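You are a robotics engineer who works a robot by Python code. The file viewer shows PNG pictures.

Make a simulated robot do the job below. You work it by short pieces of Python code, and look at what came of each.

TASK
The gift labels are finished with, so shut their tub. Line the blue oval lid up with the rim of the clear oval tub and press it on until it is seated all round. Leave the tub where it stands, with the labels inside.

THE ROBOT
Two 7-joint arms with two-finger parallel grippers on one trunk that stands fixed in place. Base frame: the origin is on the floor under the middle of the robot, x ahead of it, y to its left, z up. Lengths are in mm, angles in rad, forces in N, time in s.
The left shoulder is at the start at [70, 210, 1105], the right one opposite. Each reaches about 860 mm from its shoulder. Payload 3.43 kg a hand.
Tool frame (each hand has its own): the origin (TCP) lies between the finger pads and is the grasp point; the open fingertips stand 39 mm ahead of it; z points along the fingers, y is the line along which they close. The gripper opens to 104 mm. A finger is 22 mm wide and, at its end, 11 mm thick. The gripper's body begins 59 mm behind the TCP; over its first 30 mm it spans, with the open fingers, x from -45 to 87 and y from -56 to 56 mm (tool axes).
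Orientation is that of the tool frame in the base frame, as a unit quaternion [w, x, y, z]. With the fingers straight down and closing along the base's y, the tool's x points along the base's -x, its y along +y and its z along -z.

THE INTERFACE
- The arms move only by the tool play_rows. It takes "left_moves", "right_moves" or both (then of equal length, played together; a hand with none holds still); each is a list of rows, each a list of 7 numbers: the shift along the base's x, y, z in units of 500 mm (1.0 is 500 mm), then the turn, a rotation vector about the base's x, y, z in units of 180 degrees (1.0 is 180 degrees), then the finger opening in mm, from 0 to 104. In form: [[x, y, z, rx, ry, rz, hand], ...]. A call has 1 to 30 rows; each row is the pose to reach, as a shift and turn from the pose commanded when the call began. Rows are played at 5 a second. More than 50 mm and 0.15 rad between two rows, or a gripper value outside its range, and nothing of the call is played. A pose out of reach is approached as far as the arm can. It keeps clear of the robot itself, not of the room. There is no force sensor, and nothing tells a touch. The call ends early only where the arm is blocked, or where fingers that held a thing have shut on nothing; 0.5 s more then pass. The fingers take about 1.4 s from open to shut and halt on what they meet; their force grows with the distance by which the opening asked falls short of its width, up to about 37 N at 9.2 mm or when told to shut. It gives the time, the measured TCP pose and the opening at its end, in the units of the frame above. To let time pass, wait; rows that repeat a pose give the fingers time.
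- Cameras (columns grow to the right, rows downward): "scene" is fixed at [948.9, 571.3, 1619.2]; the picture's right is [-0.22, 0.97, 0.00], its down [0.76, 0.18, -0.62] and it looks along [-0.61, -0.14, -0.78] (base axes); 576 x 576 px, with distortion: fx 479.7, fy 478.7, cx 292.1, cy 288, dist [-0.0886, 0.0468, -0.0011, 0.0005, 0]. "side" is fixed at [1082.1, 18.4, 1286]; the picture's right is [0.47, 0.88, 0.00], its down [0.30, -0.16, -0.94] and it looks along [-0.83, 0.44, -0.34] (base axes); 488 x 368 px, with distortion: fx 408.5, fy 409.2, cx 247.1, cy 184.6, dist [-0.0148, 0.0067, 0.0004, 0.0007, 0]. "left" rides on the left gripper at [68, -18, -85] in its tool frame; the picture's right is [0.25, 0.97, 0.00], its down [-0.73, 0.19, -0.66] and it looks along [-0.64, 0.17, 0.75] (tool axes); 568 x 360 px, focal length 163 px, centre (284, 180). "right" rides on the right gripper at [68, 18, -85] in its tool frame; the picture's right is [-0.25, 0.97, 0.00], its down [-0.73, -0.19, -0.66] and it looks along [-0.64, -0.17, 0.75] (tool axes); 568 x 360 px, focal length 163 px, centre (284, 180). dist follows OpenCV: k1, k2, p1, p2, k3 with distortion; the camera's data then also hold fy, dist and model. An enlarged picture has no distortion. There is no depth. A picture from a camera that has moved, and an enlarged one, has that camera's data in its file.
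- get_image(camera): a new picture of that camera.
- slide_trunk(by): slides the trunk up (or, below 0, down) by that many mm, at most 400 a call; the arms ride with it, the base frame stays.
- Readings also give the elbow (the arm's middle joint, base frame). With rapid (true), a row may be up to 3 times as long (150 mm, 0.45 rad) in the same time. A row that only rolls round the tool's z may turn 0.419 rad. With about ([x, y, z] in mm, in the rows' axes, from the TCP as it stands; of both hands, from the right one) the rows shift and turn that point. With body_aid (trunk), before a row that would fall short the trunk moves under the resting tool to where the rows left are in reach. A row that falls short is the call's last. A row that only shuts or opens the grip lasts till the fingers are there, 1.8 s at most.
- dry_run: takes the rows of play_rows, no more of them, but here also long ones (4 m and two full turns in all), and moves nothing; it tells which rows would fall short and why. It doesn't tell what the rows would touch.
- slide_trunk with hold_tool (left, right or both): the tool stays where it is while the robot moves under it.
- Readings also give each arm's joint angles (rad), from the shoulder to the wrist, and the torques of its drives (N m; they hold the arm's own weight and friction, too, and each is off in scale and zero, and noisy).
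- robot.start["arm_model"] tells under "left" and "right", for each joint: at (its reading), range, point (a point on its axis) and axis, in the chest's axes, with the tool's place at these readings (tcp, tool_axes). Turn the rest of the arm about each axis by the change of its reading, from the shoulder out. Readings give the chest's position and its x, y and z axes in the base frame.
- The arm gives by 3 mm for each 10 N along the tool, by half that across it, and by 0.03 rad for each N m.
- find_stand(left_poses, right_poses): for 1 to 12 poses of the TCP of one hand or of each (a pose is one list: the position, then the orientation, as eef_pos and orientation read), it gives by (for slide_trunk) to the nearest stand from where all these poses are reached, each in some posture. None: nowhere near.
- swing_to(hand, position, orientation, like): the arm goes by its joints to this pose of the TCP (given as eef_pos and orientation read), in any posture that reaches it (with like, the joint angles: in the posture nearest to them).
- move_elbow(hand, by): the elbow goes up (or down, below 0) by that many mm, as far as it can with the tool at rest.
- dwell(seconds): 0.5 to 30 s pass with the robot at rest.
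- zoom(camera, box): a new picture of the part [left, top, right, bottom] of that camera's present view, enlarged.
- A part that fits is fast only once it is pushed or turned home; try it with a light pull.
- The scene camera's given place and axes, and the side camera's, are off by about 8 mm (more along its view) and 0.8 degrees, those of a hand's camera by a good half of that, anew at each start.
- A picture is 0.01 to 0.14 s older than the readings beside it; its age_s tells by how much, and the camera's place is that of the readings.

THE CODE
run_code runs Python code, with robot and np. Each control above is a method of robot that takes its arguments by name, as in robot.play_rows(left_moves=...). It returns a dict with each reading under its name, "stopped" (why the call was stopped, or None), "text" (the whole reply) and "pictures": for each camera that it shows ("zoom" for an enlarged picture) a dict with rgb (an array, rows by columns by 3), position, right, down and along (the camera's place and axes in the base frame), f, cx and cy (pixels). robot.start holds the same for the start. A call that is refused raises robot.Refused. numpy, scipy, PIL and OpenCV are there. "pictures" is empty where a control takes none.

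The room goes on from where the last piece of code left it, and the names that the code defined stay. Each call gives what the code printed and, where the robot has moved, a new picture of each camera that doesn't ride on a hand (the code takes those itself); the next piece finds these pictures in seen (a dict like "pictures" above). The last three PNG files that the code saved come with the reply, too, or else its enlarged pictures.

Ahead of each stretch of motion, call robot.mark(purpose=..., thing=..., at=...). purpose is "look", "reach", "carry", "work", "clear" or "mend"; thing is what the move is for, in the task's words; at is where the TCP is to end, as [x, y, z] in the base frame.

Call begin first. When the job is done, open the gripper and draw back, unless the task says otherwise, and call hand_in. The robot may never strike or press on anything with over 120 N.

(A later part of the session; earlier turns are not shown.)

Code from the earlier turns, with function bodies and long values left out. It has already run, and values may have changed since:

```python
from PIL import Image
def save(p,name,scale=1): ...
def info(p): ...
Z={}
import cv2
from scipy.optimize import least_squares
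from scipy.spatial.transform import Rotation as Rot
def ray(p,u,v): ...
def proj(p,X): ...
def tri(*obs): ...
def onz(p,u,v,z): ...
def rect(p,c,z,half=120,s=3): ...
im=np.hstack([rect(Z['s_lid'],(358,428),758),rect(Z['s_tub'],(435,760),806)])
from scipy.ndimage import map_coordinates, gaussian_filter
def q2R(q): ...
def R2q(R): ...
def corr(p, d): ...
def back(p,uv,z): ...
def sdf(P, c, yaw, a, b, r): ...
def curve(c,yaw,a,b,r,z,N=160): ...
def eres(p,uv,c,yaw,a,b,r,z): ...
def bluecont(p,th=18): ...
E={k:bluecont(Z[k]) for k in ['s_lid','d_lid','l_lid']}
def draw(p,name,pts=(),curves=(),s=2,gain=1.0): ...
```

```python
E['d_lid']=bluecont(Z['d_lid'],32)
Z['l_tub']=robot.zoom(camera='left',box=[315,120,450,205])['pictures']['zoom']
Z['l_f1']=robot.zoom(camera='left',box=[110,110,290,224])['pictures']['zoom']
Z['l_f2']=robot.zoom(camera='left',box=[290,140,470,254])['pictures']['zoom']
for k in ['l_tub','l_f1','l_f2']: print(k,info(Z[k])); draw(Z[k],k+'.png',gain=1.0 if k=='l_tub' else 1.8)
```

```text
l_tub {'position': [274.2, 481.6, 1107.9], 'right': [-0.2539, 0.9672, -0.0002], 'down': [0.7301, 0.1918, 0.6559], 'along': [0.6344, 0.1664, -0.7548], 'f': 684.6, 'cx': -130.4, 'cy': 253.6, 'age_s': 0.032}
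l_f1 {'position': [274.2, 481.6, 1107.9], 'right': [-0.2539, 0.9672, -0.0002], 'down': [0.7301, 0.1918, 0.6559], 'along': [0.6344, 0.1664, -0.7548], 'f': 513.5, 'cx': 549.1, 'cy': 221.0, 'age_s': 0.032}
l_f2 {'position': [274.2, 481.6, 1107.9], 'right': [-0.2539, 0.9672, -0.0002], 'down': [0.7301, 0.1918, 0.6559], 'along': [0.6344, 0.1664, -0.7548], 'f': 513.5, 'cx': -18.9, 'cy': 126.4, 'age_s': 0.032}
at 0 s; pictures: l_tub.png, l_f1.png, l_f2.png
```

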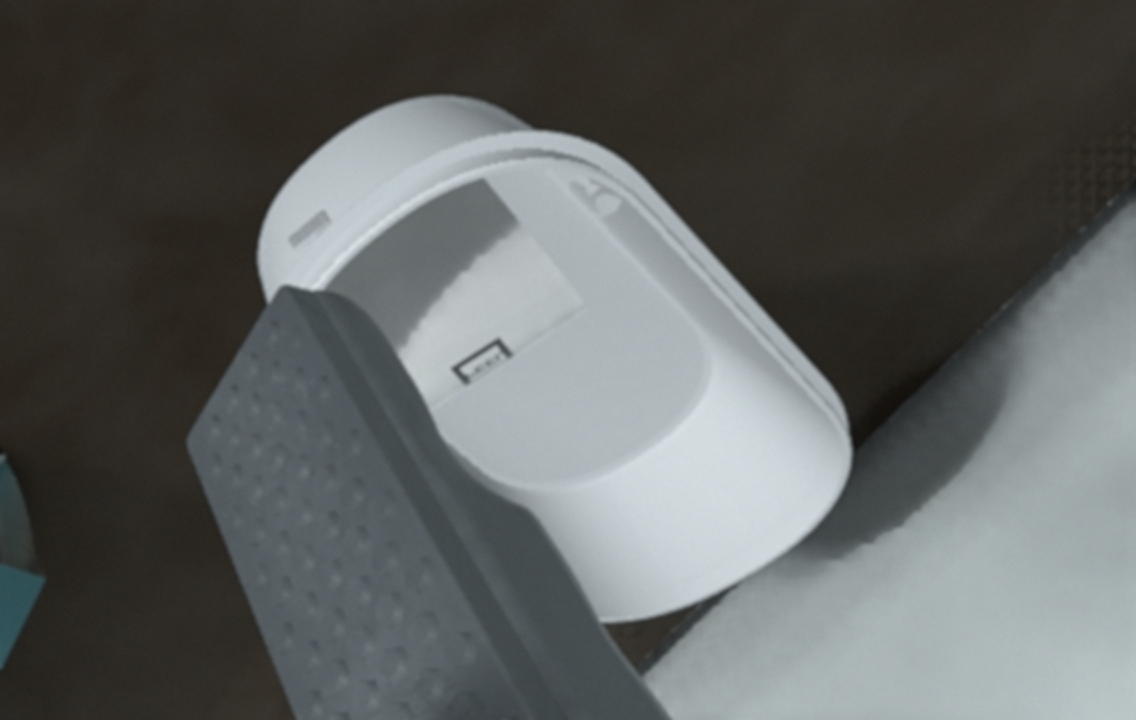

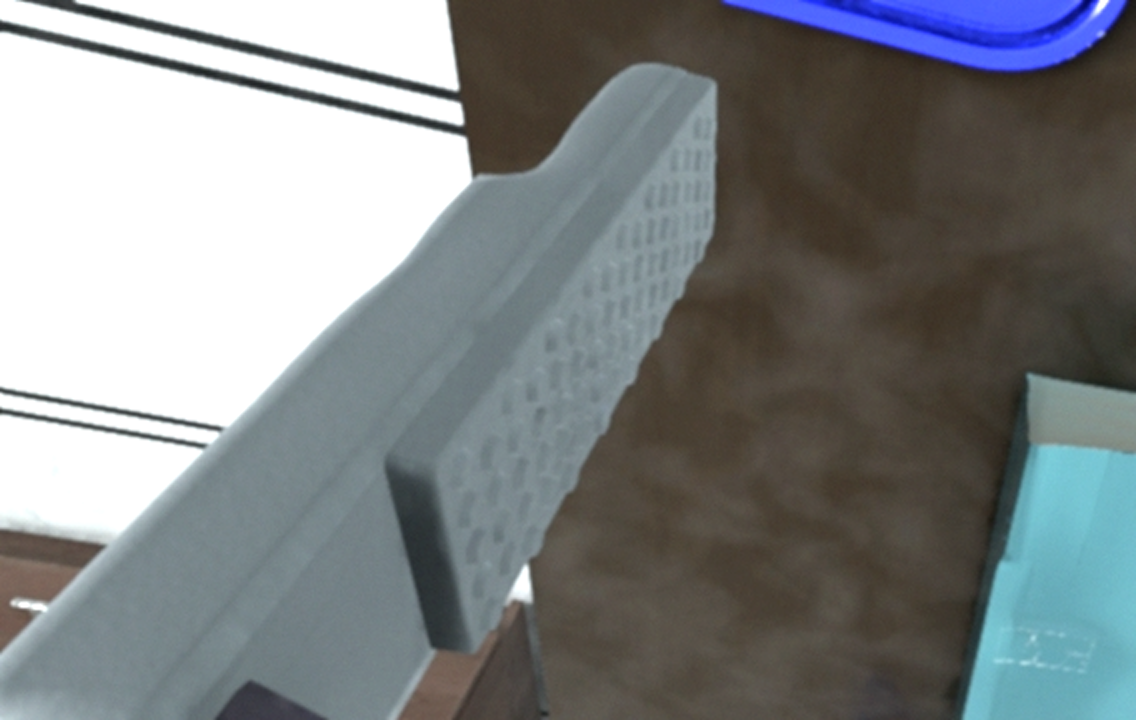

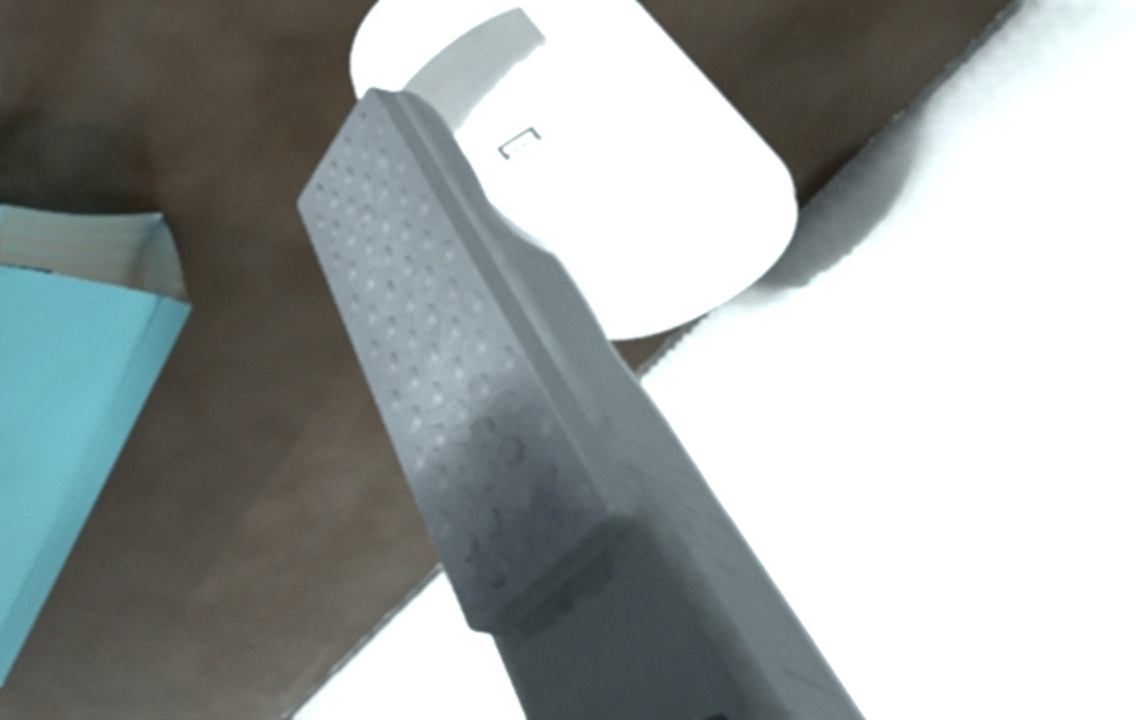

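```python
S=robot.start
def T(st,h='left'): return np.array(st[h+'_eef_pos'],float),q2R(st[h+'_orientation'])
def h2(P): return (np.array(P,float)+.5)/2-.5
camof=lambda k:{'s':0,'d':1,'l':2}[k[0]]
# fingertip obs: (pic, state, hand, sx, sy, uv)
FT=[('s_g',S,'left',-1,-1,h2((217,964))),('s_g',S,'left',-1,1,h2((865,1071))),
    ('d_g',S,'left',-1,-1,h2((356,653))),('d_g',S,'left',-1,1,h2((646,598))),('d_g',S,'left',1,1,h2((608,581))),
    ('s_gr',S,'right',-1,-1,h2((431,880))),('s_gr',S,'right',1,-1,h2((481,808))),('s_gr',S,'right',-1,1,h2((910,964))),
    ('d_gr',S,'right',-1,1,h2((663,656))),
    ('l_f1',S,'left',1,-1,h2((717,80))),('l_f1',S,'left',-1,-1,h2((714,233))),('l_f2',S,'left',1,1,h2((371,87))),('l_f2',S,'left',-1,1,h2((296,205)))]
def lightcont(p,th=90,seed=(288,288)):
    g=gaussian_filter(p['rgb'].astype(float).mean(2),0.7); m=(g>th).astype('uint8')
    cs,_=cv2.findContours(m,cv2.RETR_EXTERNAL,cv2.CHAIN_APPROX_NONE); c=[c for c in cs if cv2.pointPolygonTest(c,seed,False)>0][0][:,0].astype(float)
    cs=gaussian_filter(c,(3,0),mode='wrap'); t=np.roll(cs,-1,0)-np.roll(cs,1,0); n=np.c_[t[:,1],-t[:,0]]; n/=np.linalg.norm(n,axis=1)[:,None]
    if np.mean(np.sum(n*(cs-cs.mean(0)),1))<0:n=-n
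    out=[];ts=np.arange(-3,3.01,0.1)
    for P,N in zip(cs[::8],n[::8]):
        L=P+np.outer(ts,N); v=map_coordinates(g,[L[:,1],L[:,0]],order=3,mode='nearest'); out.append(L[np.argmin(np.gradient(v))])
    return np.array(out)
ET={'s_tub':lightcont(Z['s_tub'],70)}
ET['d_tub']=h2([(84,250),(100,225),(130,208),(170,197),(220,191),(300,188),(400,185),(500,181),(560,178),(640,177),(880,262),(897,290),(67,285),(75,312),(911,335),(898,362),(130,523),(180,546),(240,558),(480,554),(600,549),(700,545),(780,537),(820,517)])
ET['l_tub']=h2([(258,255),(275,198),(330,140),(390,104),(440,95),(490,104),(560,132),(610,151),(660,198),(750,298),(830,387),(852,455),(830,513),(780,557),(700,600),(630,621)])
def unpack(x):
    return dict(cam=x[:18].reshape(3,6),lid=x[18:26],tub=x[26:38],fw=x[38],ft=x[39])
# lid: cx cy yaw a b r ztop ztable ; tub: cx cy yaw a b r zrim  fl_out fl_dz  bot_in bot_dz  (spare)
x0=np.r_[np.zeros(18),[366,424,0,95,46,44,758,746],[440,758,0.42,92,43,41,806,4,9,5,1,0],11,39]
def lidres(p,uv,L):
    return np.minimum(eres(p,uv,L[:2],L[2],L[3],L[4],L[5],L[6]),eres(p,uv,L[:2],L[2],L[3],L[4],L[5],L[7]))
def tubcurves(U,zt):
    return [(U[:2],U[2],U[3],U[4],U[5],U[6]),(U[:2],U[2],U[3]+U[7],U[4]+U[7],U[5]+U[7],U[6]-U[8]),(U[:2],U[2],U[3]-U[9]-U[11],U[4]-U[9],U[5]-U[9],zt+U[10])]
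def tubres(p,uv,U,zt): return np.min([eres(p,uv,*c) for c in tubcurves(U,zt)],0)
def resid(x,parts=False):
    d=unpack(x);R={}
    C=lambda k:corr(Z[k],d['cam'][camof(k)])
    R['prior']=np.r_[(d['cam'][:2]/[5,5,8,.5,.5,.5]).ravel(),d['cam'][2]/[3,3,4,.3,.3,.3],(d['fw']-11)/1,(d['ft']-39)/.7,(d['tub'][10]-1)/1]
    r=[]
    for k,st,h,sx,sy,uv in FT:
        t,Rm=T(st,h); X=t+Rm@[sx*d['fw'],sy*st[h+'_width']/2,d['ft']]; p=C(k)
        mmpp=np.dot(X-p['position'],p['along'])/p['f']
        r.append((proj(p,X)[0]-uv)*mmpp/(0.4 if k[0]=='l' else 0.7))
    R['ft']=np.ravel(r)
    for k in E: R['lid_'+k]=lidres(C(k),E[k],d['lid'])
    for k in ET: R['tub_'+k]=tubres(C(k),ET[k],d['tub'],d['lid'][7])
    if parts: return R
    out=[]
    for k,v in R.items():
        if k[:3] in('lid','tub'): v=np.sign(v)*np.sqrt(np.log1p(v*v))*np.sqrt(min(1,30/len(v)))
        out.append(v)
    return np.concatenate(out)
np.set_printoptions(precision=2,suppress=True,linewidth=160)
def quad(x):
    R=resid(x,True); return np.concatenate([v*(0.15 if k[:3] in('lid','tub') else 1) for k,v in R.items()])
x1=least_squares(quad,x0).x
def solve(x):
    s=least_squares(resid,x); sd=np.sqrt(np.diag(np.linalg.pinv(s.jac.T@s.jac)))
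    for k,v in unpack(s.x).items(): print(k,v,'\n  +-',unpack(sd)[k])
    for k,v in resid(s.x,True).items(): print(k,'med',np.median(abs(v)).round(2),'max',abs(v).max().round(2))
    return s.x
x1=solve(x1); print(resid(x1,True)['ft'])
```

```text
cam [[ -0.42  -1.79 -14.     0.55  -0.03   0.05]
 [  4.36  -7.26  -6.77  -0.31   0.25   0.06]
 [ -2.73  -1.4    0.49   0.22   0.29  -0.11]] 
  +- [[2.46 2.75 1.37 0.17 0.14 0.06]
 [2.8  2.76 1.56 0.17 0.17 0.08]
 [0.41 0.66 0.65 0.18 0.12 0.1 ]]
lid [360.27 420.86  -0.    96.13  47.81  43.94 767.6  758.41] 
  +- [0.68 0.38 0.   0.29 0.17 0.59 1.08 1.03]
tub [431.75 755.68   0.41  93.59  44.79  41.28 813.     3.5    8.99   7.3    1.11  -0.02] 
  +- [0.77 0.84 0.   0.45 0.45 0.83 1.09 0.36 0.68 0.69 0.55 0.59]
fw 10.625564393634347 
  +- 0.1874617056726531
ft 39.19453147110832 
  +- 0.6796323877761729
prior med 0.47 max 1.75
ft med 0.76 max 1.97
lid_s_lid med 0.14 max 15.0
lid_d_lid med 0.21 max 1.67
lid_l_lid med 0.34 max 9.94
tub_s_tub med 0.21 max 2.14
tub_d_tub med 0.3 max 4.07
tub_l_tub med 0.28 max 1.5
[ 1.97 -0.3  -1.31 -0.39  1.73 -1.33 -0.94 -0.16 -0.89 -1.08 -0.1   0.15  0.86  0.32 -1.31 -0.2  -1.44  0.74  1.16  0.26  0.78  0.35 -1.2  -0.36 -0.31 -0.29]
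at 0 s; pictures: none, as the robot has not moved
```

```python
d=unpack(x1)
sc=corr(S['pictures']['scene'],d['cam'][0])
print('table edge',onz(sc,510,340,758),onz(sc,520,500,758),'wall base',onz(sc,445,235,0),onz(sc,444,300,0))
sd_=corr(S['pictures']['side'],d['cam'][1])
print('teal corner',tri((sc,318,377),(sd_,329,274)),tri((sc,377,385),(sd_,367,260)))
R0=np.array([[-1,0,0],[0,1,0],[0,0,-1.]])
def Rz(a): return Rot.from_rotvec([0,0,a]).as_matrix()
def row(p0,Ra,p,Rb,w): return list((np.array(p)-p0)/500)+list(Rot.from_matrix(Rb@Ra.T).as_rotvec()/np.pi)+[w]
p0,Ra=T(S)
for sg in (-1,1):
    Rg=Rz(sg*np.pi/2)@R0; Rt=Rz(-0.41)@Rg
    rows=[row(p0,Ra,*a) for a in [([360,421,860],Rg,104),([360,421,800],Rg,104),([360,421,890],Rg,104),([432,756,890],Rt,104),([432,756,842],Rt,104)]]
    print(sg,robot.dry_run(left_moves=rows)['text'])
    print(robot.find_stand(left_poses=[[360,421,800]+R2q(Rg),[432,756,890]+R2q(Rt),[432,756,835]+R2q(Rt)])['text'])
```

```text
table edge [305.77 911.03 758.  ] [649.04 913.22 758.  ] wall base [-814.98  925.41    0.  ] [-408.53  931.19    0.  ]
teal corner (array([520.5 , 522.09, 823.83]), [0.1, 0.1]) (array([513.84, 633.56, 823.22]), [1.2, 1.2])
-1 left hand would fall short: row 4, 5 (row 4: joint 1 at its end (1 is at the shoulder); short by 8.0 mm and 0.017 rad; another posture of the arm reaches the last pose; with body_aid the robot looks for a place from which the rows are in reach)
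by: None
1 left hand would fall short: row 1, 2, 3, 4, 5 (row 1: joint 7 at its end (1 is at the shoulder); short by 90.0 mm and 0.768 rad; another posture of the arm reaches the last pose; with body_aid the robot looks for a place from which the rows are in reach)
by: None
at 0 s; pictures: scene, side
```

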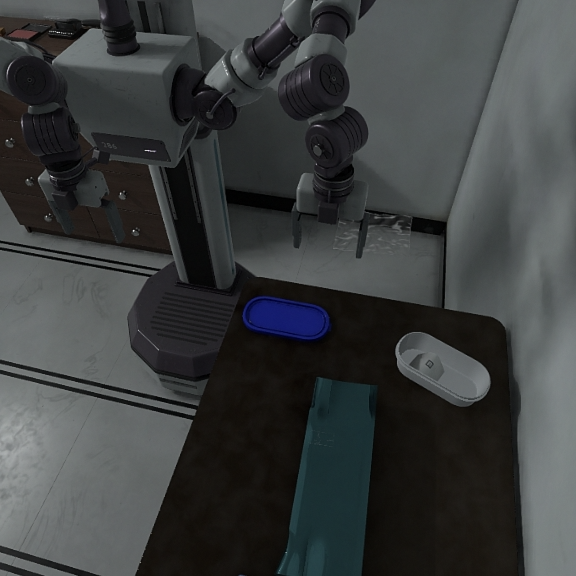

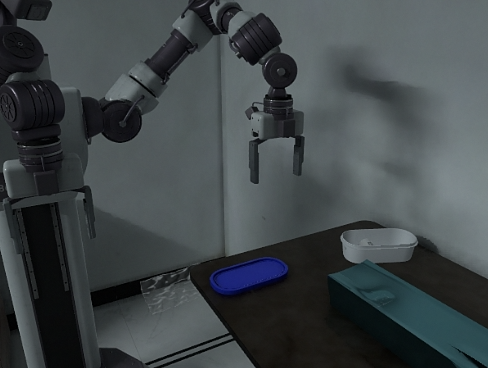

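```python
AM=S['arm_model']['left']
def fk(q,st=S,pts=False):
    Rm=np.eye(3);t=np.zeros(3);P=[]
    for i in range(7):
        ax=np.array(AM['axis'][i]);ax/=np.linalg.norm(ax);pt=np.array(AM['point'][i])
        P.append(Rm@pt+t)
        Ri=Rot.from_rotvec(ax*(q[i]-AM['at'][i])).as_matrix()
        t=t+Rm@(pt-Ri@pt);Rm=Rm@Ri
    C=np.array(st['chest axes']).T;c=np.array(st['chest position'])
    if pts: return np.array(P)@C.T+c
    return C@(Rm@np.array(AM['tcp'])+t)+c, C@Rm@np.array(AM['tool_axes']).T
print(fk(S['left_joint angles']))
lo,hi=np.array(AM['range']).T
def ik(p,Rt,q0):
    def f(q):
        a,b=fk(q);return np.r_[a-p,200*Rot.from_matrix(b@Rt.T).as_rotvec(),0.5*(q-q0)]
    s=least_squares(f,np.clip(q0,lo+1e-3,hi-1e-3),bounds=(lo,hi));return s.x,np.linalg.norm(s.fun[:6])
def Rx(a): return Rot.from_rotvec([a,0,0]).as_matrix()
for tilt in (0,10,15,20,25):
    Rg=Rx(np.radians(tilt))@Rz(-np.pi/2)@R0; Rt=Rz(-0.41)@Rg
    way=[([360,421,820],Rg),([360,421,763],Rg),([360,421,840],Rg),([400,600,850],Rz(-0.2)@Rg),([432,756,840],Rt),([432,756,800],Rt)]
    way=[(np.array(p)-39*Rm[:,2],Rm) for p,Rm in way]
    print(tilt,Rg[:,2],robot.dry_run(left_moves=[row(p0,Ra,p,Rm,104) for p,Rm in way])['text'])
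    q=np.array(S['left_joint angles'])
    for p,Rm in way:
        q,e=ik(p,Rm,q);print('   ',q,round(e,1),fk(q,pts=True)[3])
```

```text
(array([ 340.11,  495.98, 1026.94]), array([[-1.,  0.,  0.],
       [ 0.,  1.,  0.],
       [-0.,  0., -1.]]))
0 [ 0.  0. -1.] left hand would fall short: row 5, 6 (row 5: joint 1 at its end (1 is at the shoulder); short by 13.0 mm and 0.017 rad; another posture of the arm reaches the last pose; with body_aid the robot looks for a place from which the rows are in reach)
    [-0.49  2.28 -0.06  2.16 -0.71  0.19  0.85] 0.0 [ 206.54  479.09 1293.53]
    [-0.7   2.24 -0.01  2.12 -0.63  0.07  0.83] 0.0 [ 236.02  486.96 1254.46]
    [-0.43  2.31 -0.08  2.17 -0.72  0.24  0.85] 0.0 [ 196.86  473.44 1307.73]
    [-0.57  2.3  -0.32  1.52 -0.56  0.64  0.21] 0.0 [ 218.1   480.34 1282.72]
    [-1.15  2.19 -0.34  0.61  0.01  1.17  0.18] 10.0 [ 263.48  503.57 1159.69]
    [-1.15  2.18 -0.3   0.73 -0.06  1.01  0.12] 19.4 [ 261.55  505.06 1158.41]
10 [ 0.    0.17 -0.98] every row is in reach
    [-0.6   2.41  0.03  2.25 -0.76  0.04  1.02] 0.0 [ 244.05  446.89 1305.69]
    [-0.8   2.38  0.06  2.2  -0.7  -0.09  1.02] 0.0 [ 277.36  452.49 1262.83]
    [-0.53  2.42  0.02  2.26 -0.78  0.1   1.01] 0.0 [ 232.12  442.34 1320.45]
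    [-0.52  2.32 -0.3   1.69 -0.62  0.37  0.29] 0.0 [ 212.43  474.28 1295.99]
    [-0.97  2.23 -0.34  0.88 -0.28  0.85 -0.03] 0.0 [ 259.37  496.26 1198.87]
    [-1.09  2.2  -0.26  0.86 -0.24  0.8  -0.  ] 0.0 [ 263.36  500.92 1172.72]
15 [ 0.    0.26 -0.97] every row is in reach
    [-0.66  2.48  0.07  2.28 -0.8  -0.02  1.11] 0.0 [ 266.17  425.99 1309.  ]
    [-0.86  2.46  0.1   2.23 -0.74 -0.15  1.12] 0.0 [ 300.84  429.88 1263.55]
    [-0.59  2.49  0.06  2.29 -0.81  0.04  1.11] 0.0 [ 253.22  422.28 1324.35]
    [-0.51  2.34 -0.29  1.76 -0.64  0.25  0.34] 0.0 [ 214.8   469.09 1301.28]
    [-0.87  2.23 -0.35  1.04 -0.33  0.66 -0.05] 0.0 [ 249.96  495.21 1218.48]
    [-0.99  2.2  -0.29  1.01 -0.29  0.61 -0.02] 0.0 [ 255.68  500.62 1192.55]
20 [ 0.    0.34 -0.94] every row is in reach
    [-0.72  2.56  0.1   2.31 -0.83 -0.07  1.22] 0.0 [ 289.55  401.74 1309.57]
    [-0.92  2.55  0.13  2.25 -0.78 -0.2   1.24] 0.0 [ 324.88  403.61 1261.21]
    [-0.65  2.57  0.1   2.32 -0.84 -0.02  1.2 ] 0.0 [ 275.56  399.93 1325.18]
    [-0.53  2.37 -0.28  1.83 -0.65  0.12  0.4 ] 0.0 [ 220.46  462.86 1305.16]
    [-0.8   2.24 -0.37  1.17 -0.36  0.48 -0.05] 0.0 [ 240.96  494.93 1232.23]
    [-0.91  2.2  -0.31  1.14 -0.32  0.43 -0.02] 0.0 [ 248.22  500.87 1206.14]
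25 [ 0.    0.42 -0.91] every row is in reach
    [-0.8   2.57  0.23  2.33 -0.98 -0.11  1.33] 0.0 [ 307.13  396.67 1294.12]
    [-1.    2.57  0.24  2.26 -0.95 -0.24  1.35] 0.0 [ 339.99  396.28 1243.87]
    [-0.73  2.56  0.23  2.35 -1.   -0.06  1.31] 0.0 [ 293.31  397.36 1309.59]
    [-0.53  2.32 -0.19  1.89 -0.79 -0.02  0.42] 0.0 [ 215.56  473.31 1294.98]
    [-0.72  2.19 -0.31  1.27 -0.47  0.29 -0.11] 0.0 [ 224.03  502.56 1236.34]
    [-0.84  2.16 -0.25  1.24 -0.43  0.24 -0.08] 0.0 [ 232.79  508.19 1210.58]
at 0 s; pictures: scene, side
```

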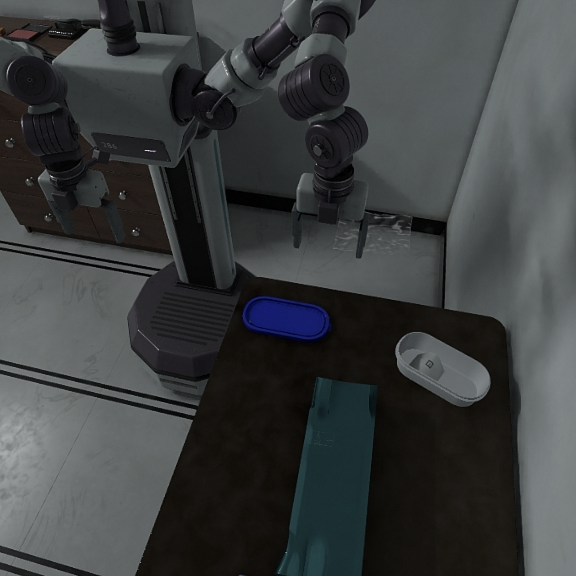

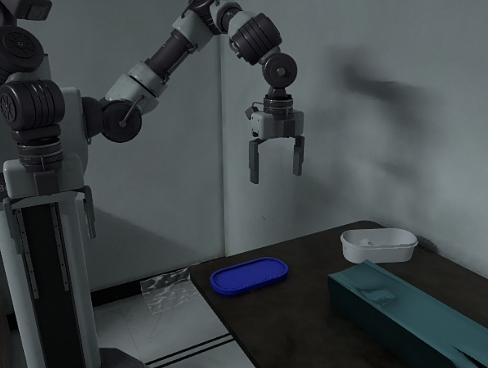

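```python
from scipy.interpolate import CubicSpline
from scipy.spatial.transform import Slerp
cmd={'p':p0.copy(),'R':Ra.copy(),'w':104}
def plan(p,Rm,w=None,via=None,nmin=3,step=40,rstep=0.13,rfrac=(0,1),wfrac=(0,1)):
    w=cmd['w'] if w is None else w
    ctrl=np.array([cmd['p']]+list(via or [])+[p],float)
    from scipy.special import comb
    n_=len(ctrl)-1;tt=np.linspace(0,1,400)
    B=sum(comb(n_,i)*np.outer(tt**i*(1-tt)**(n_-i),ctrl[i]) for i in range(n_+1))
    L=np.r_[0,np.cumsum(np.linalg.norm(np.diff(B,axis=0),axis=1)+1e-9)];L/=L[-1]
    rv=Rot.from_matrix(Rm@cmd['R'].T).as_rotvec()
    for n in range(nmin,31):
        t=np.arange(n+1)/n;s=0.35*t+0.65*(3*t*t-2*t**3)
        P=np.stack([np.interp(s,L,B[:,i]) for i in range(3)],1)
        sr=np.clip((s-rfrac[0])/(rfrac[1]-rfrac[0]),0,1);sw=np.clip((s-wfrac[0])/(wfrac[1]-wfrac[0]),0,1)
        if np.linalg.norm(np.diff(P,axis=0),axis=1).max()<=step and np.diff(sr).max()*np.linalg.norm(rv)<=rstep:break
    return [list((P[i]-cmd['p'])/500)+list(rv*sr[i]/np.pi)+[float(cmd['w']+(w-cmd['w'])*sw[i])] for i in range(1,n+1)]
def play(rows):
    global st
    st=robot.play_rows(left_moves=[[float(v) for v in r] for r in rows])
    r=np.array(rows[-1]);cmd['p']=cmd['p']+r[:3]*500;cmd['R']=Rot.from_rotvec(r[3:6]*np.pi).as_matrix()@cmd['R'];cmd['w']=r[6]
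    t,Rm=T(st)
    print('rows',len(rows),'stopped',st['stopped'],'t',st['time_s'],'pos',t,'err',t-cmd['p'],'roterr deg',np.degrees(Rot.from_matrix(Rm@cmd['R'].T).as_rotvec()),'w',st['left_width'])
    print(' q',st['left_joint angles'],'tau',st['left_joint torques'],'chest',st['chest position'])
    return st
Rg=Rx(np.radians(10))@Rz(-np.pi/2)@R0
tipg=np.array([360.3,413,761.5]); pg=tipg-39*Rg[:,2]
robot.mark(purpose='reach',thing='blue oval lid',at=pg.round(1).tolist())
st=play(plan(pg+[0,0,22],Rg,104,via=[pg+[0,0,130]],rfrac=(0,0.95)))
S1=st
Z['s_1']=robot.zoom(camera='scene',box=[228,245,344,361])['pictures']['zoom']
Z['d_1']=robot.zoom(camera='side',box=[195,222,303,303])['pictures']['zoom']
Z['l_1']=robot.get_image(camera='left')['pictures']['left']
for k in ['s_1','d_1','l_1']:
    p=corr(Z[k],d['cam'][camof(k)]);L=d['lid'];t,Rm=T(st)
    draw(p,k+'.png',proj(p,[t+Rm@[a*10.6,b*52,39.2] for a in(-1,1) for b in(-1,1)]),[proj(p,curve(L[:2],*L[2:7]))])
```

```text
rows 17 stopped None t 4.5 pos [358.5 405.6 819.9] err [-1.8  -0.63 -2.01] roterr deg [-0.18 -0.26  0.22] w 103.9
 q [-0.742, 2.332, 0.154, 2.253, -0.829, -0.065, 1.059] tau [19.46, 10.18, 4.76, -0.25, -0.55, 0.04, 0.18] chest [4.0, 1.5, 1104.4]
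at 5 s; pictures: scene, side, s_1.png, d_1.png, l_1.png
```

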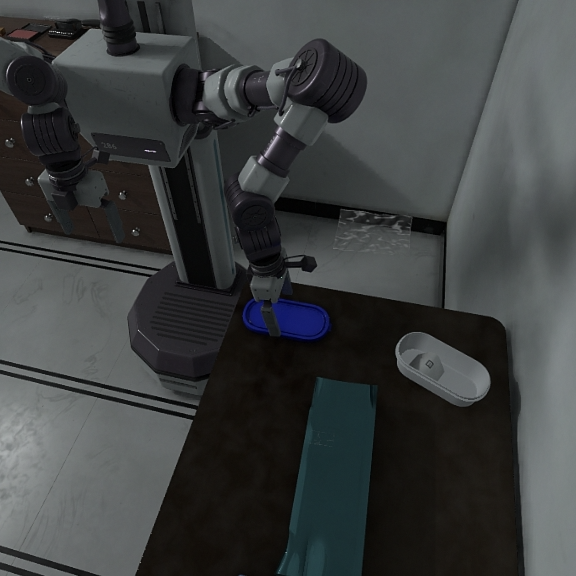

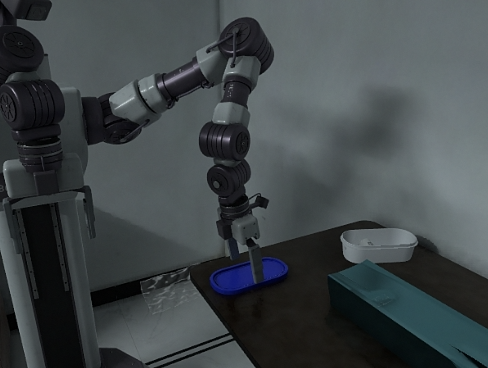

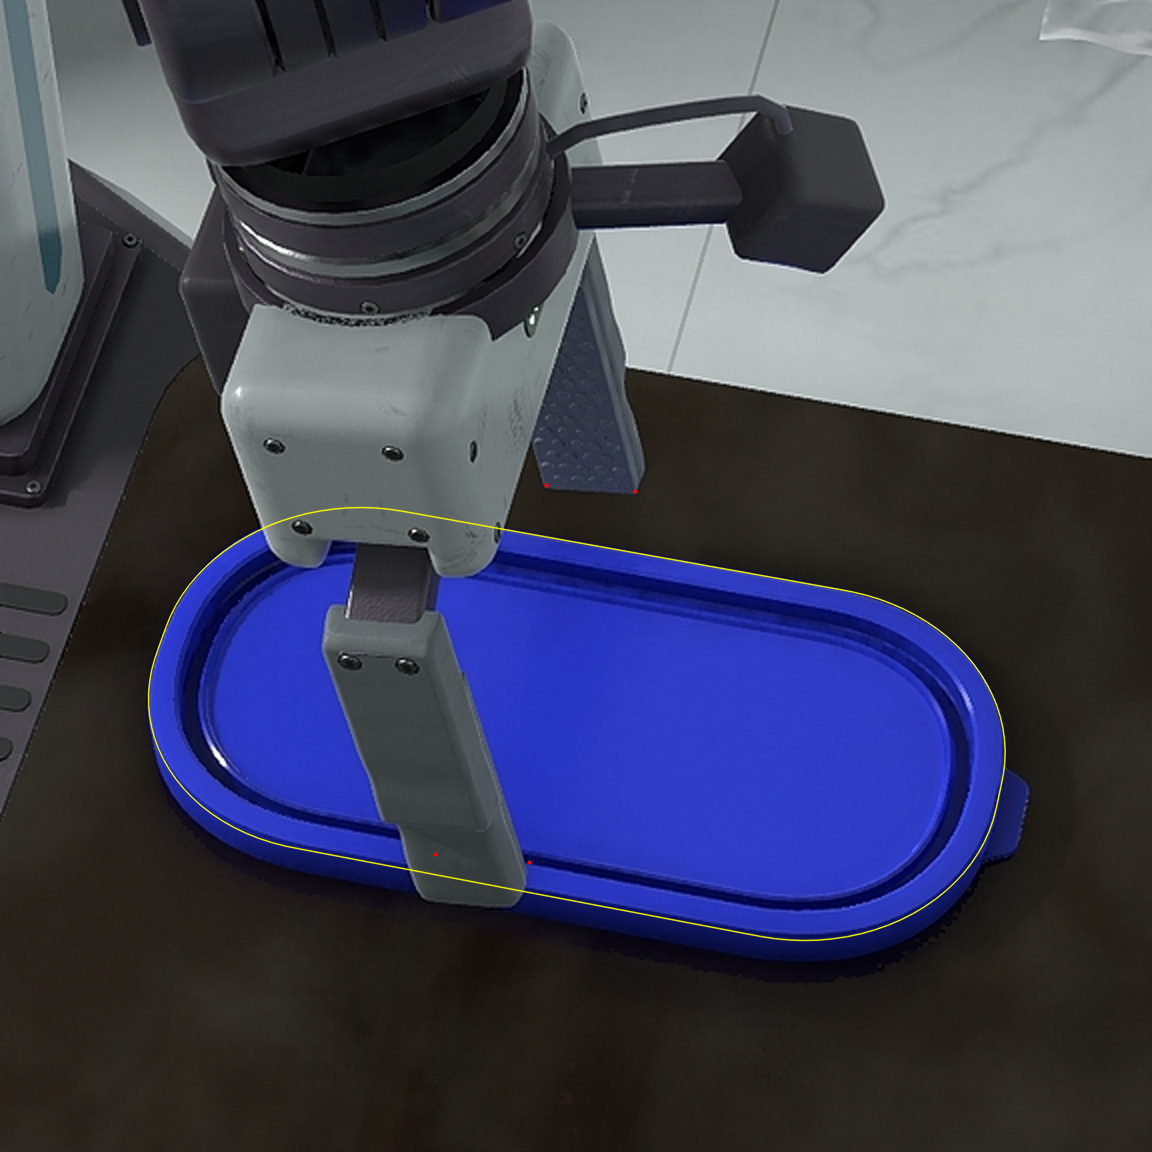

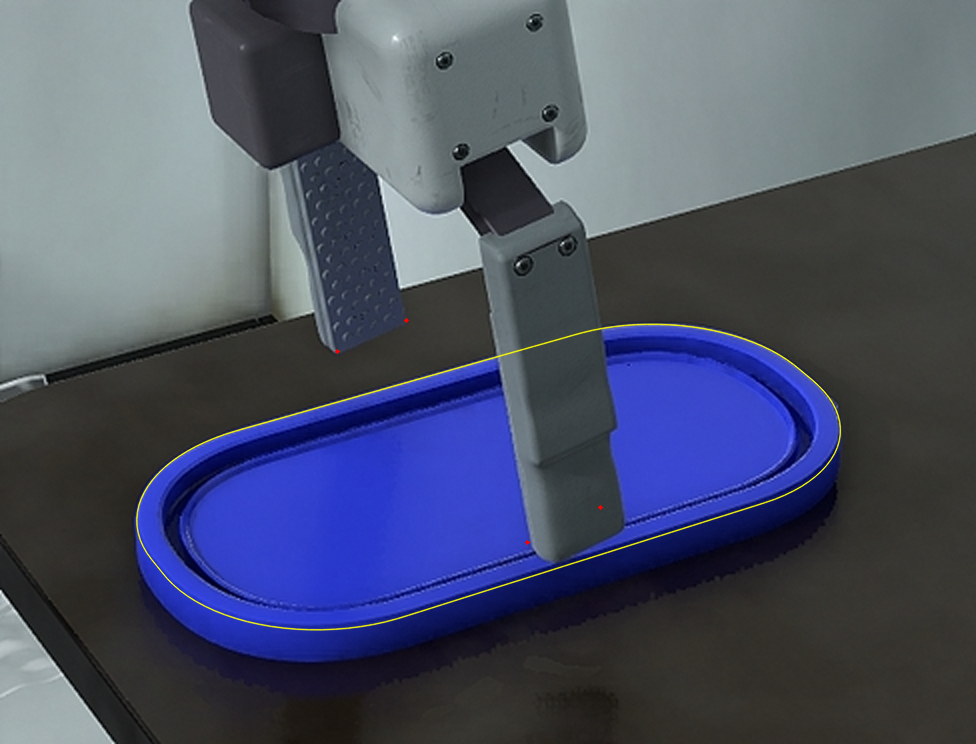

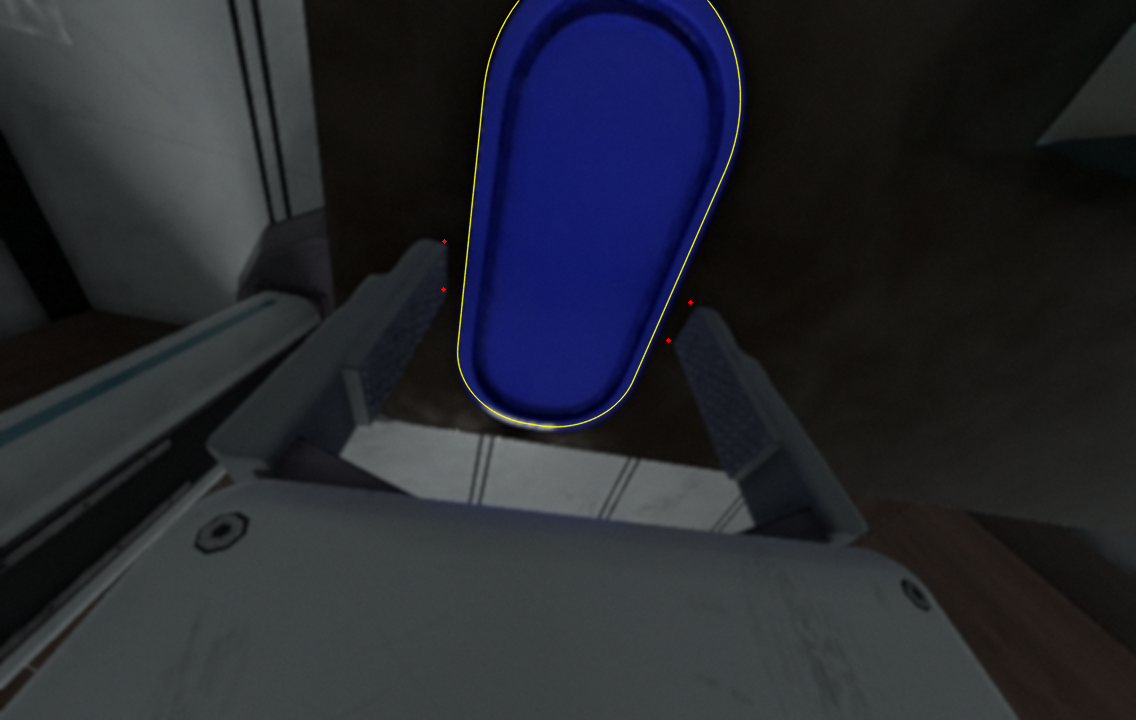

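```python
r=robot.zoom(camera='left',box=[110,0,458,220]);Z['l_1z']=r['pictures']['zoom'];print(r['text'])
for k,s_ in [('l0',S),('l_1',S1),('l_1z',S1)]:
    t,Rm=T(s_);p=Z[k];print(k,Rm.T@(p['position']-t),np.round(Rm.T@p['right']*100,2),np.round(Rm.T@p['along']*100,2),p['f'],p['cx'],p['cy'])
for k,s_ in [('l0',S),('l_1z',S1)]:
    p=corr(Z[k],d['cam'][2]);L=d['lid'];t,Rm=T(s_)
    draw(p,k+'.png',proj(p,[t+Rm@[a*10.6,b*52,39.2] for a in(-1,1) for b in(-1,1)]),[proj(p,curve(L[:2],*L[2:7]))],gain=1.5)
```

```text
1.63 times; it has an f, cx and cy of its own
l0 [ 68.13 -18.5  -82.93] [25.58 96.67 -0.12] [-63.56  16.92  75.32] 162.7 284.0 180.0
l_1 [ 68.08 -15.15 -86.33] [25.27 96.76  0.3 ] [-63.57  16.37  75.43] 162.7 284.0 180.0
l_1z [ 68.08 -15.15 -86.33] [25.27 96.76  0.3 ] [-63.57  16.37  75.43] 265.6 284.0 293.8
at 5 s; pictures: l0.png, l_1z.png
```

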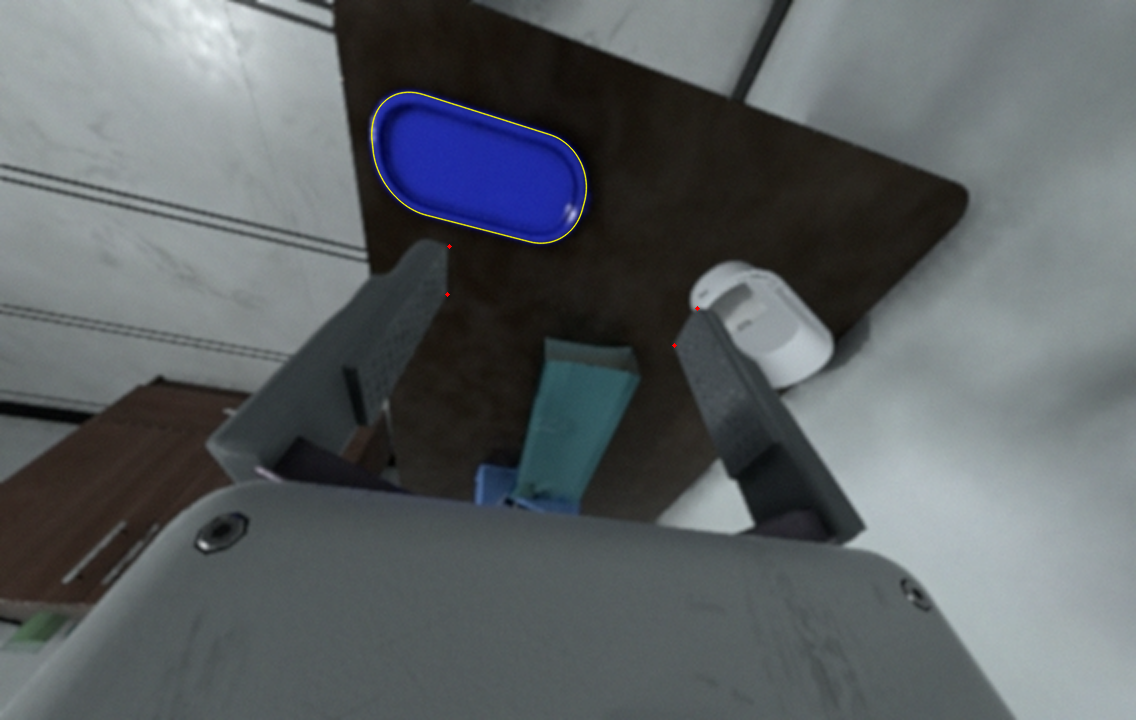

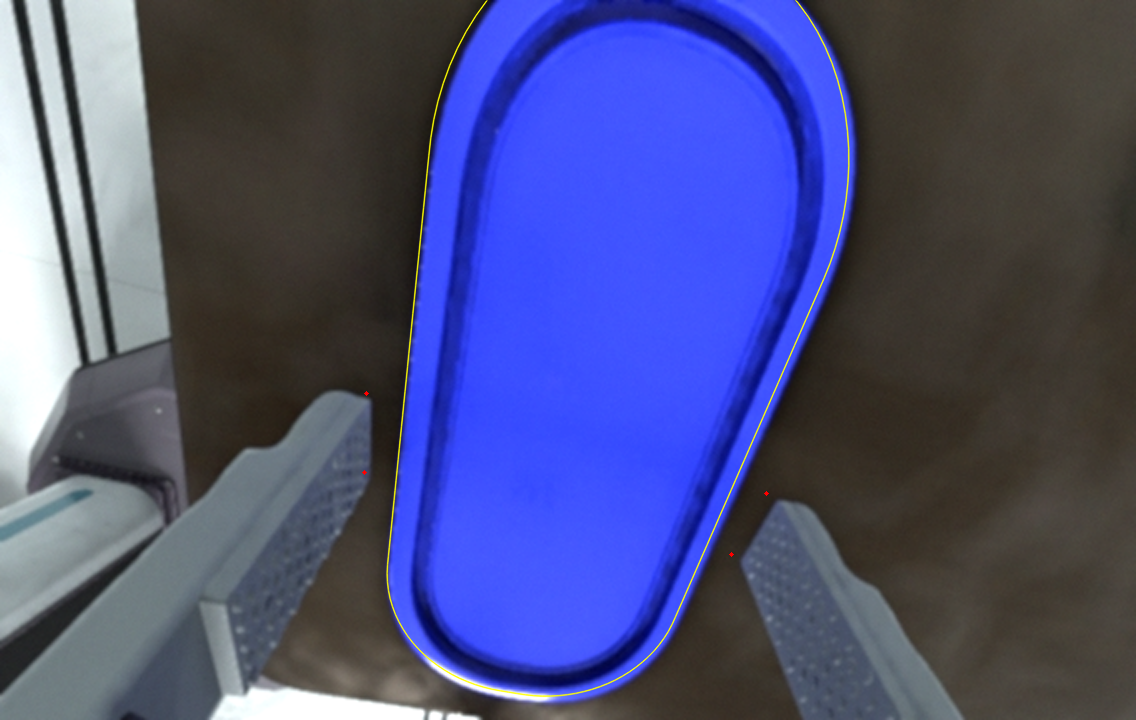

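```python
STS=[(S,'left',None),(S,'right',None),(S1,'left',(cmd['p'].copy(),cmd['R'].copy()))]
stof={'l_lid':0,'l_tub':0,'l_f1':0,'l_f2':0,'l0':0,'l_1z':2,'l_1':2}
FT=[(k,(0 if h=='left' else 1),sx,sy,uv) for k,s_,h,sx,sy,uv in FT]
FT+=[('s_1',2,-1,-1,h2((546,489))),('s_1',2,1,-1,h2((637,493))),('d_1',2,-1,-1,h2((337,352))),('d_1',2,1,-1,h2((404,320)))]
e=bluecont(Z['l_1z'],40);E['l_1z']=e[e[:,1]>8]
An=np.array([[.2539,.9672,0],[-.7301,.1917,-.6559],[-.6344,.1665,.7548]]).T
def up2(x):
    d=unpack(x[:40]);d['st']=x[40:].reshape(-1,6);return d
def pose(d,i):
    t,Rm=T(STS[i][0],STS[i][1]);return t+d['st'][i,:3],Rot.from_rotvec(np.radians(d['st'][i,3:])).as_matrix()@Rm
def handcam(p,t,Rm):
    q=dict(p);q['position']=t+Rm@[68,-18,-85];q['right'],q['down'],q['along']=(Rm@An).T;return q
def CAM(d,k):
    p=Z[k]
    if k[0]=='l':p=handcam(p,*pose(d,stof[k]))
    return corr(p,d['cam'][camof(k)])
def rdiff(A,B):return np.degrees(Rot.from_matrix(A@B.T).as_rotvec())
EXTRA=[]
def resid2(x,parts=False):
    d=up2(x);R={}
    R['prior']=np.r_[(d['cam'][:2]/[5,5,10,.5,.5,.5]).ravel(),d['cam'][2]/[3,3,4,.3,.3,.3],(d['fw']-10.6)/.5,(d['ft']-39)/.3,(d['tub'][10]-1)/1]
    r=[]
    for i,(s_,h,c) in enumerate(STS):
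        t,Rm=pose(d,i);r+=list(d['st'][i]/[1.3,1.3,1.3,.2,.2,.2])
        if c is not None:r+=list((t-c[0])/1.0)+list(rdiff(Rm,c[1])/.35)
        ks=[k for k in stof if stof[k]==i]
        if ks:
            p=Z[ks[0]];q=handcam(p,t,Rm);r+=list((q['position']-p['position'])/1.3)+list(rdiff(Rm@An,np.array([p['right'],p['down'],p['along']]).T)/.2)
    R['st']=np.array(r);r=[]
    for k,i,sx,sy,uv in FT:
        t,Rm=pose(d,i);X=t+Rm@[sx*d['fw'],sy*52,d['ft']];p=CAM(d,k)
        mmpp=np.dot(X-p['position'],p['along'])/p['f'];r.append((proj(p,X)[0]-uv)*mmpp/(0.3 if k[0]=='l' else 0.5))
    R['ft']=np.ravel(r)
    for k in E:R['lid_'+k]=lidres(CAM(d,k),E[k],d['lid'])
    for k in ET:R['tub_'+k]=tubres(CAM(d,k),ET[k],d['tub'],d['lid'][7])
    if parts:return R
    return np.concatenate([np.sign(v)*np.sqrt(np.log1p(v*v))*np.sqrt(min(1,30/len(v))) if k[:3] in('lid','tub') else v for k,v in R.items()])
def solve2(x):
    s=least_squares(resid2,x);sd=np.sqrt(np.diag(np.linalg.pinv(s.jac.T@s.jac)))
    for k,v in up2(s.x).items():print(k,v,'\n  +-',up2(sd)[k])
    for k,v in resid2(s.x,True).items():print(k,'med',np.median(abs(v)).round(2),'max',abs(v).max().round(2))
    return s.x
x2=solve2(np.r_[x1,np.zeros(18)]);d=up2(x2)
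t,Rm=pose(d,2);print('true',t,'cmd',cmd['p'],rdiff(Rm,cmd['R']),'tip',t+39*Rm[:,2],'yaws',np.degrees([d['lid'][2],d['tub'][2]]))
```

```text
cam [[-0.87 -0.01 -5.12  0.68 -0.04  0.1 ]
 [ 2.76 -6.17  2.7  -0.29  0.35  0.12]
 [-2.78 -2.73  2.21  0.14  0.3  -0.14]] 
  +- [[2.34 2.44 2.07 0.14 0.13 0.1 ]
 [2.72 2.52 2.22 0.15 0.16 0.09]
 [0.45 0.48 0.39 0.16 0.15 0.11]]
lid [360.13 420.41  -0.    95.24  47.43  43.7  769.03 760.03] 
  +- [0.6  0.58 0.   0.3  0.16 0.53 0.76 0.75]
tub [431.43 751.94   0.41  92.59  44.36  40.69 813.85   3.53   8.78   7.22   0.89  -0.01] 
  +- [0.97 1.03 0.   0.44 0.44 0.8  0.9  0.35 0.65 0.67 0.57 0.58]
fw 10.555920213699979 
  +- 0.1223877216631069
ft 38.98060567522478 
  +- 0.2980839103020061
st [[ 0.32 -1.26 -1.47  0.09 -0.07  0.  ]
 [-0.19  3.69  0.01  0.02  0.02  0.  ]
 [ 1.41 -0.22  1.42  0.01  0.11 -0.02]] 
  +- [[0.65 0.6  0.62 0.11 0.12 0.11]
 [0.97 0.86 0.81 0.18 0.2  0.18]
 [0.57 0.54 0.57 0.12 0.13 0.11]]
prior med 0.47 max 1.35
st med 0.37 max 2.84
ft med 0.36 max 1.64
lid_s_lid med 0.16 max 14.82
lid_d_lid med 0.15 max 1.64
lid_l_lid med 0.28 max 9.79
lid_l_1z med 0.24 max 3.69
tub_s_tub med 0.19 max 2.07
tub_d_tub med 0.28 max 4.11
tub_l_tub med 0.27 max 1.1
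true [359.91 405.38 821.32] cmd [360.3  406.23 821.91] [-0.18 -0.15  0.21] tip [359.99 412.03 782.89] yaws [-0.05 23.5 ]
at 5 s; pictures: none, as the robot has not moved
```

```python
pg=cmd['p']+[0.1,0,-20.3]
robot.mark(purpose='reach',thing='blue oval lid',at=pg.round(1).tolist())
rows=plan(pg,Rg,104,nmin=4);rows.append(rows[-1][:6]+[87])
st=play(rows);S2=st;C2=(cmd['p'].copy(),cmd['R'].copy())
Z['s_2']=robot.zoom(camera='scene',box=[228,245,344,361])['pictures']['zoom']
Z['d_2']=robot.zoom(camera='side',box=[204,238,294,306])['pictures']['zoom']
Z['l_2']=robot.zoom(camera='left',box=[110,0,458,220])['pictures']['zoom']
for k in ['s_2','d_2','l_2']:
    t,Rm=C2;p=corr(handcam(Z[k],t,Rm) if k[0]=='l' else Z[k],d['cam'][camof(k)]);L=d['lid']
    draw(p,k+'.png',proj(p,[t+Rm@[a*10.6,b*st['left_width']/2,39] for a in(-1,1) for b in(-1,1)]),[proj(p,curve(L[:2],*L[2:7]))])
```

```text
rows 5 stopped None t 6.4 pos [360.2 404.5 802.1] err [-0.2  -1.73  0.49] roterr deg [-0.26 -0.18  0.23] w 95.9
 q [-0.815, 2.33, 0.166, 2.231, -0.805, -0.106, 1.056] tau [19.43, 8.44, 4.71, -0.26, -0.41, 0.01, 0.2] chest [2.9, 1.6, 1104.5]
at 6 s; pictures: scene, side, s_2.png, d_2.png, l_2.png
```

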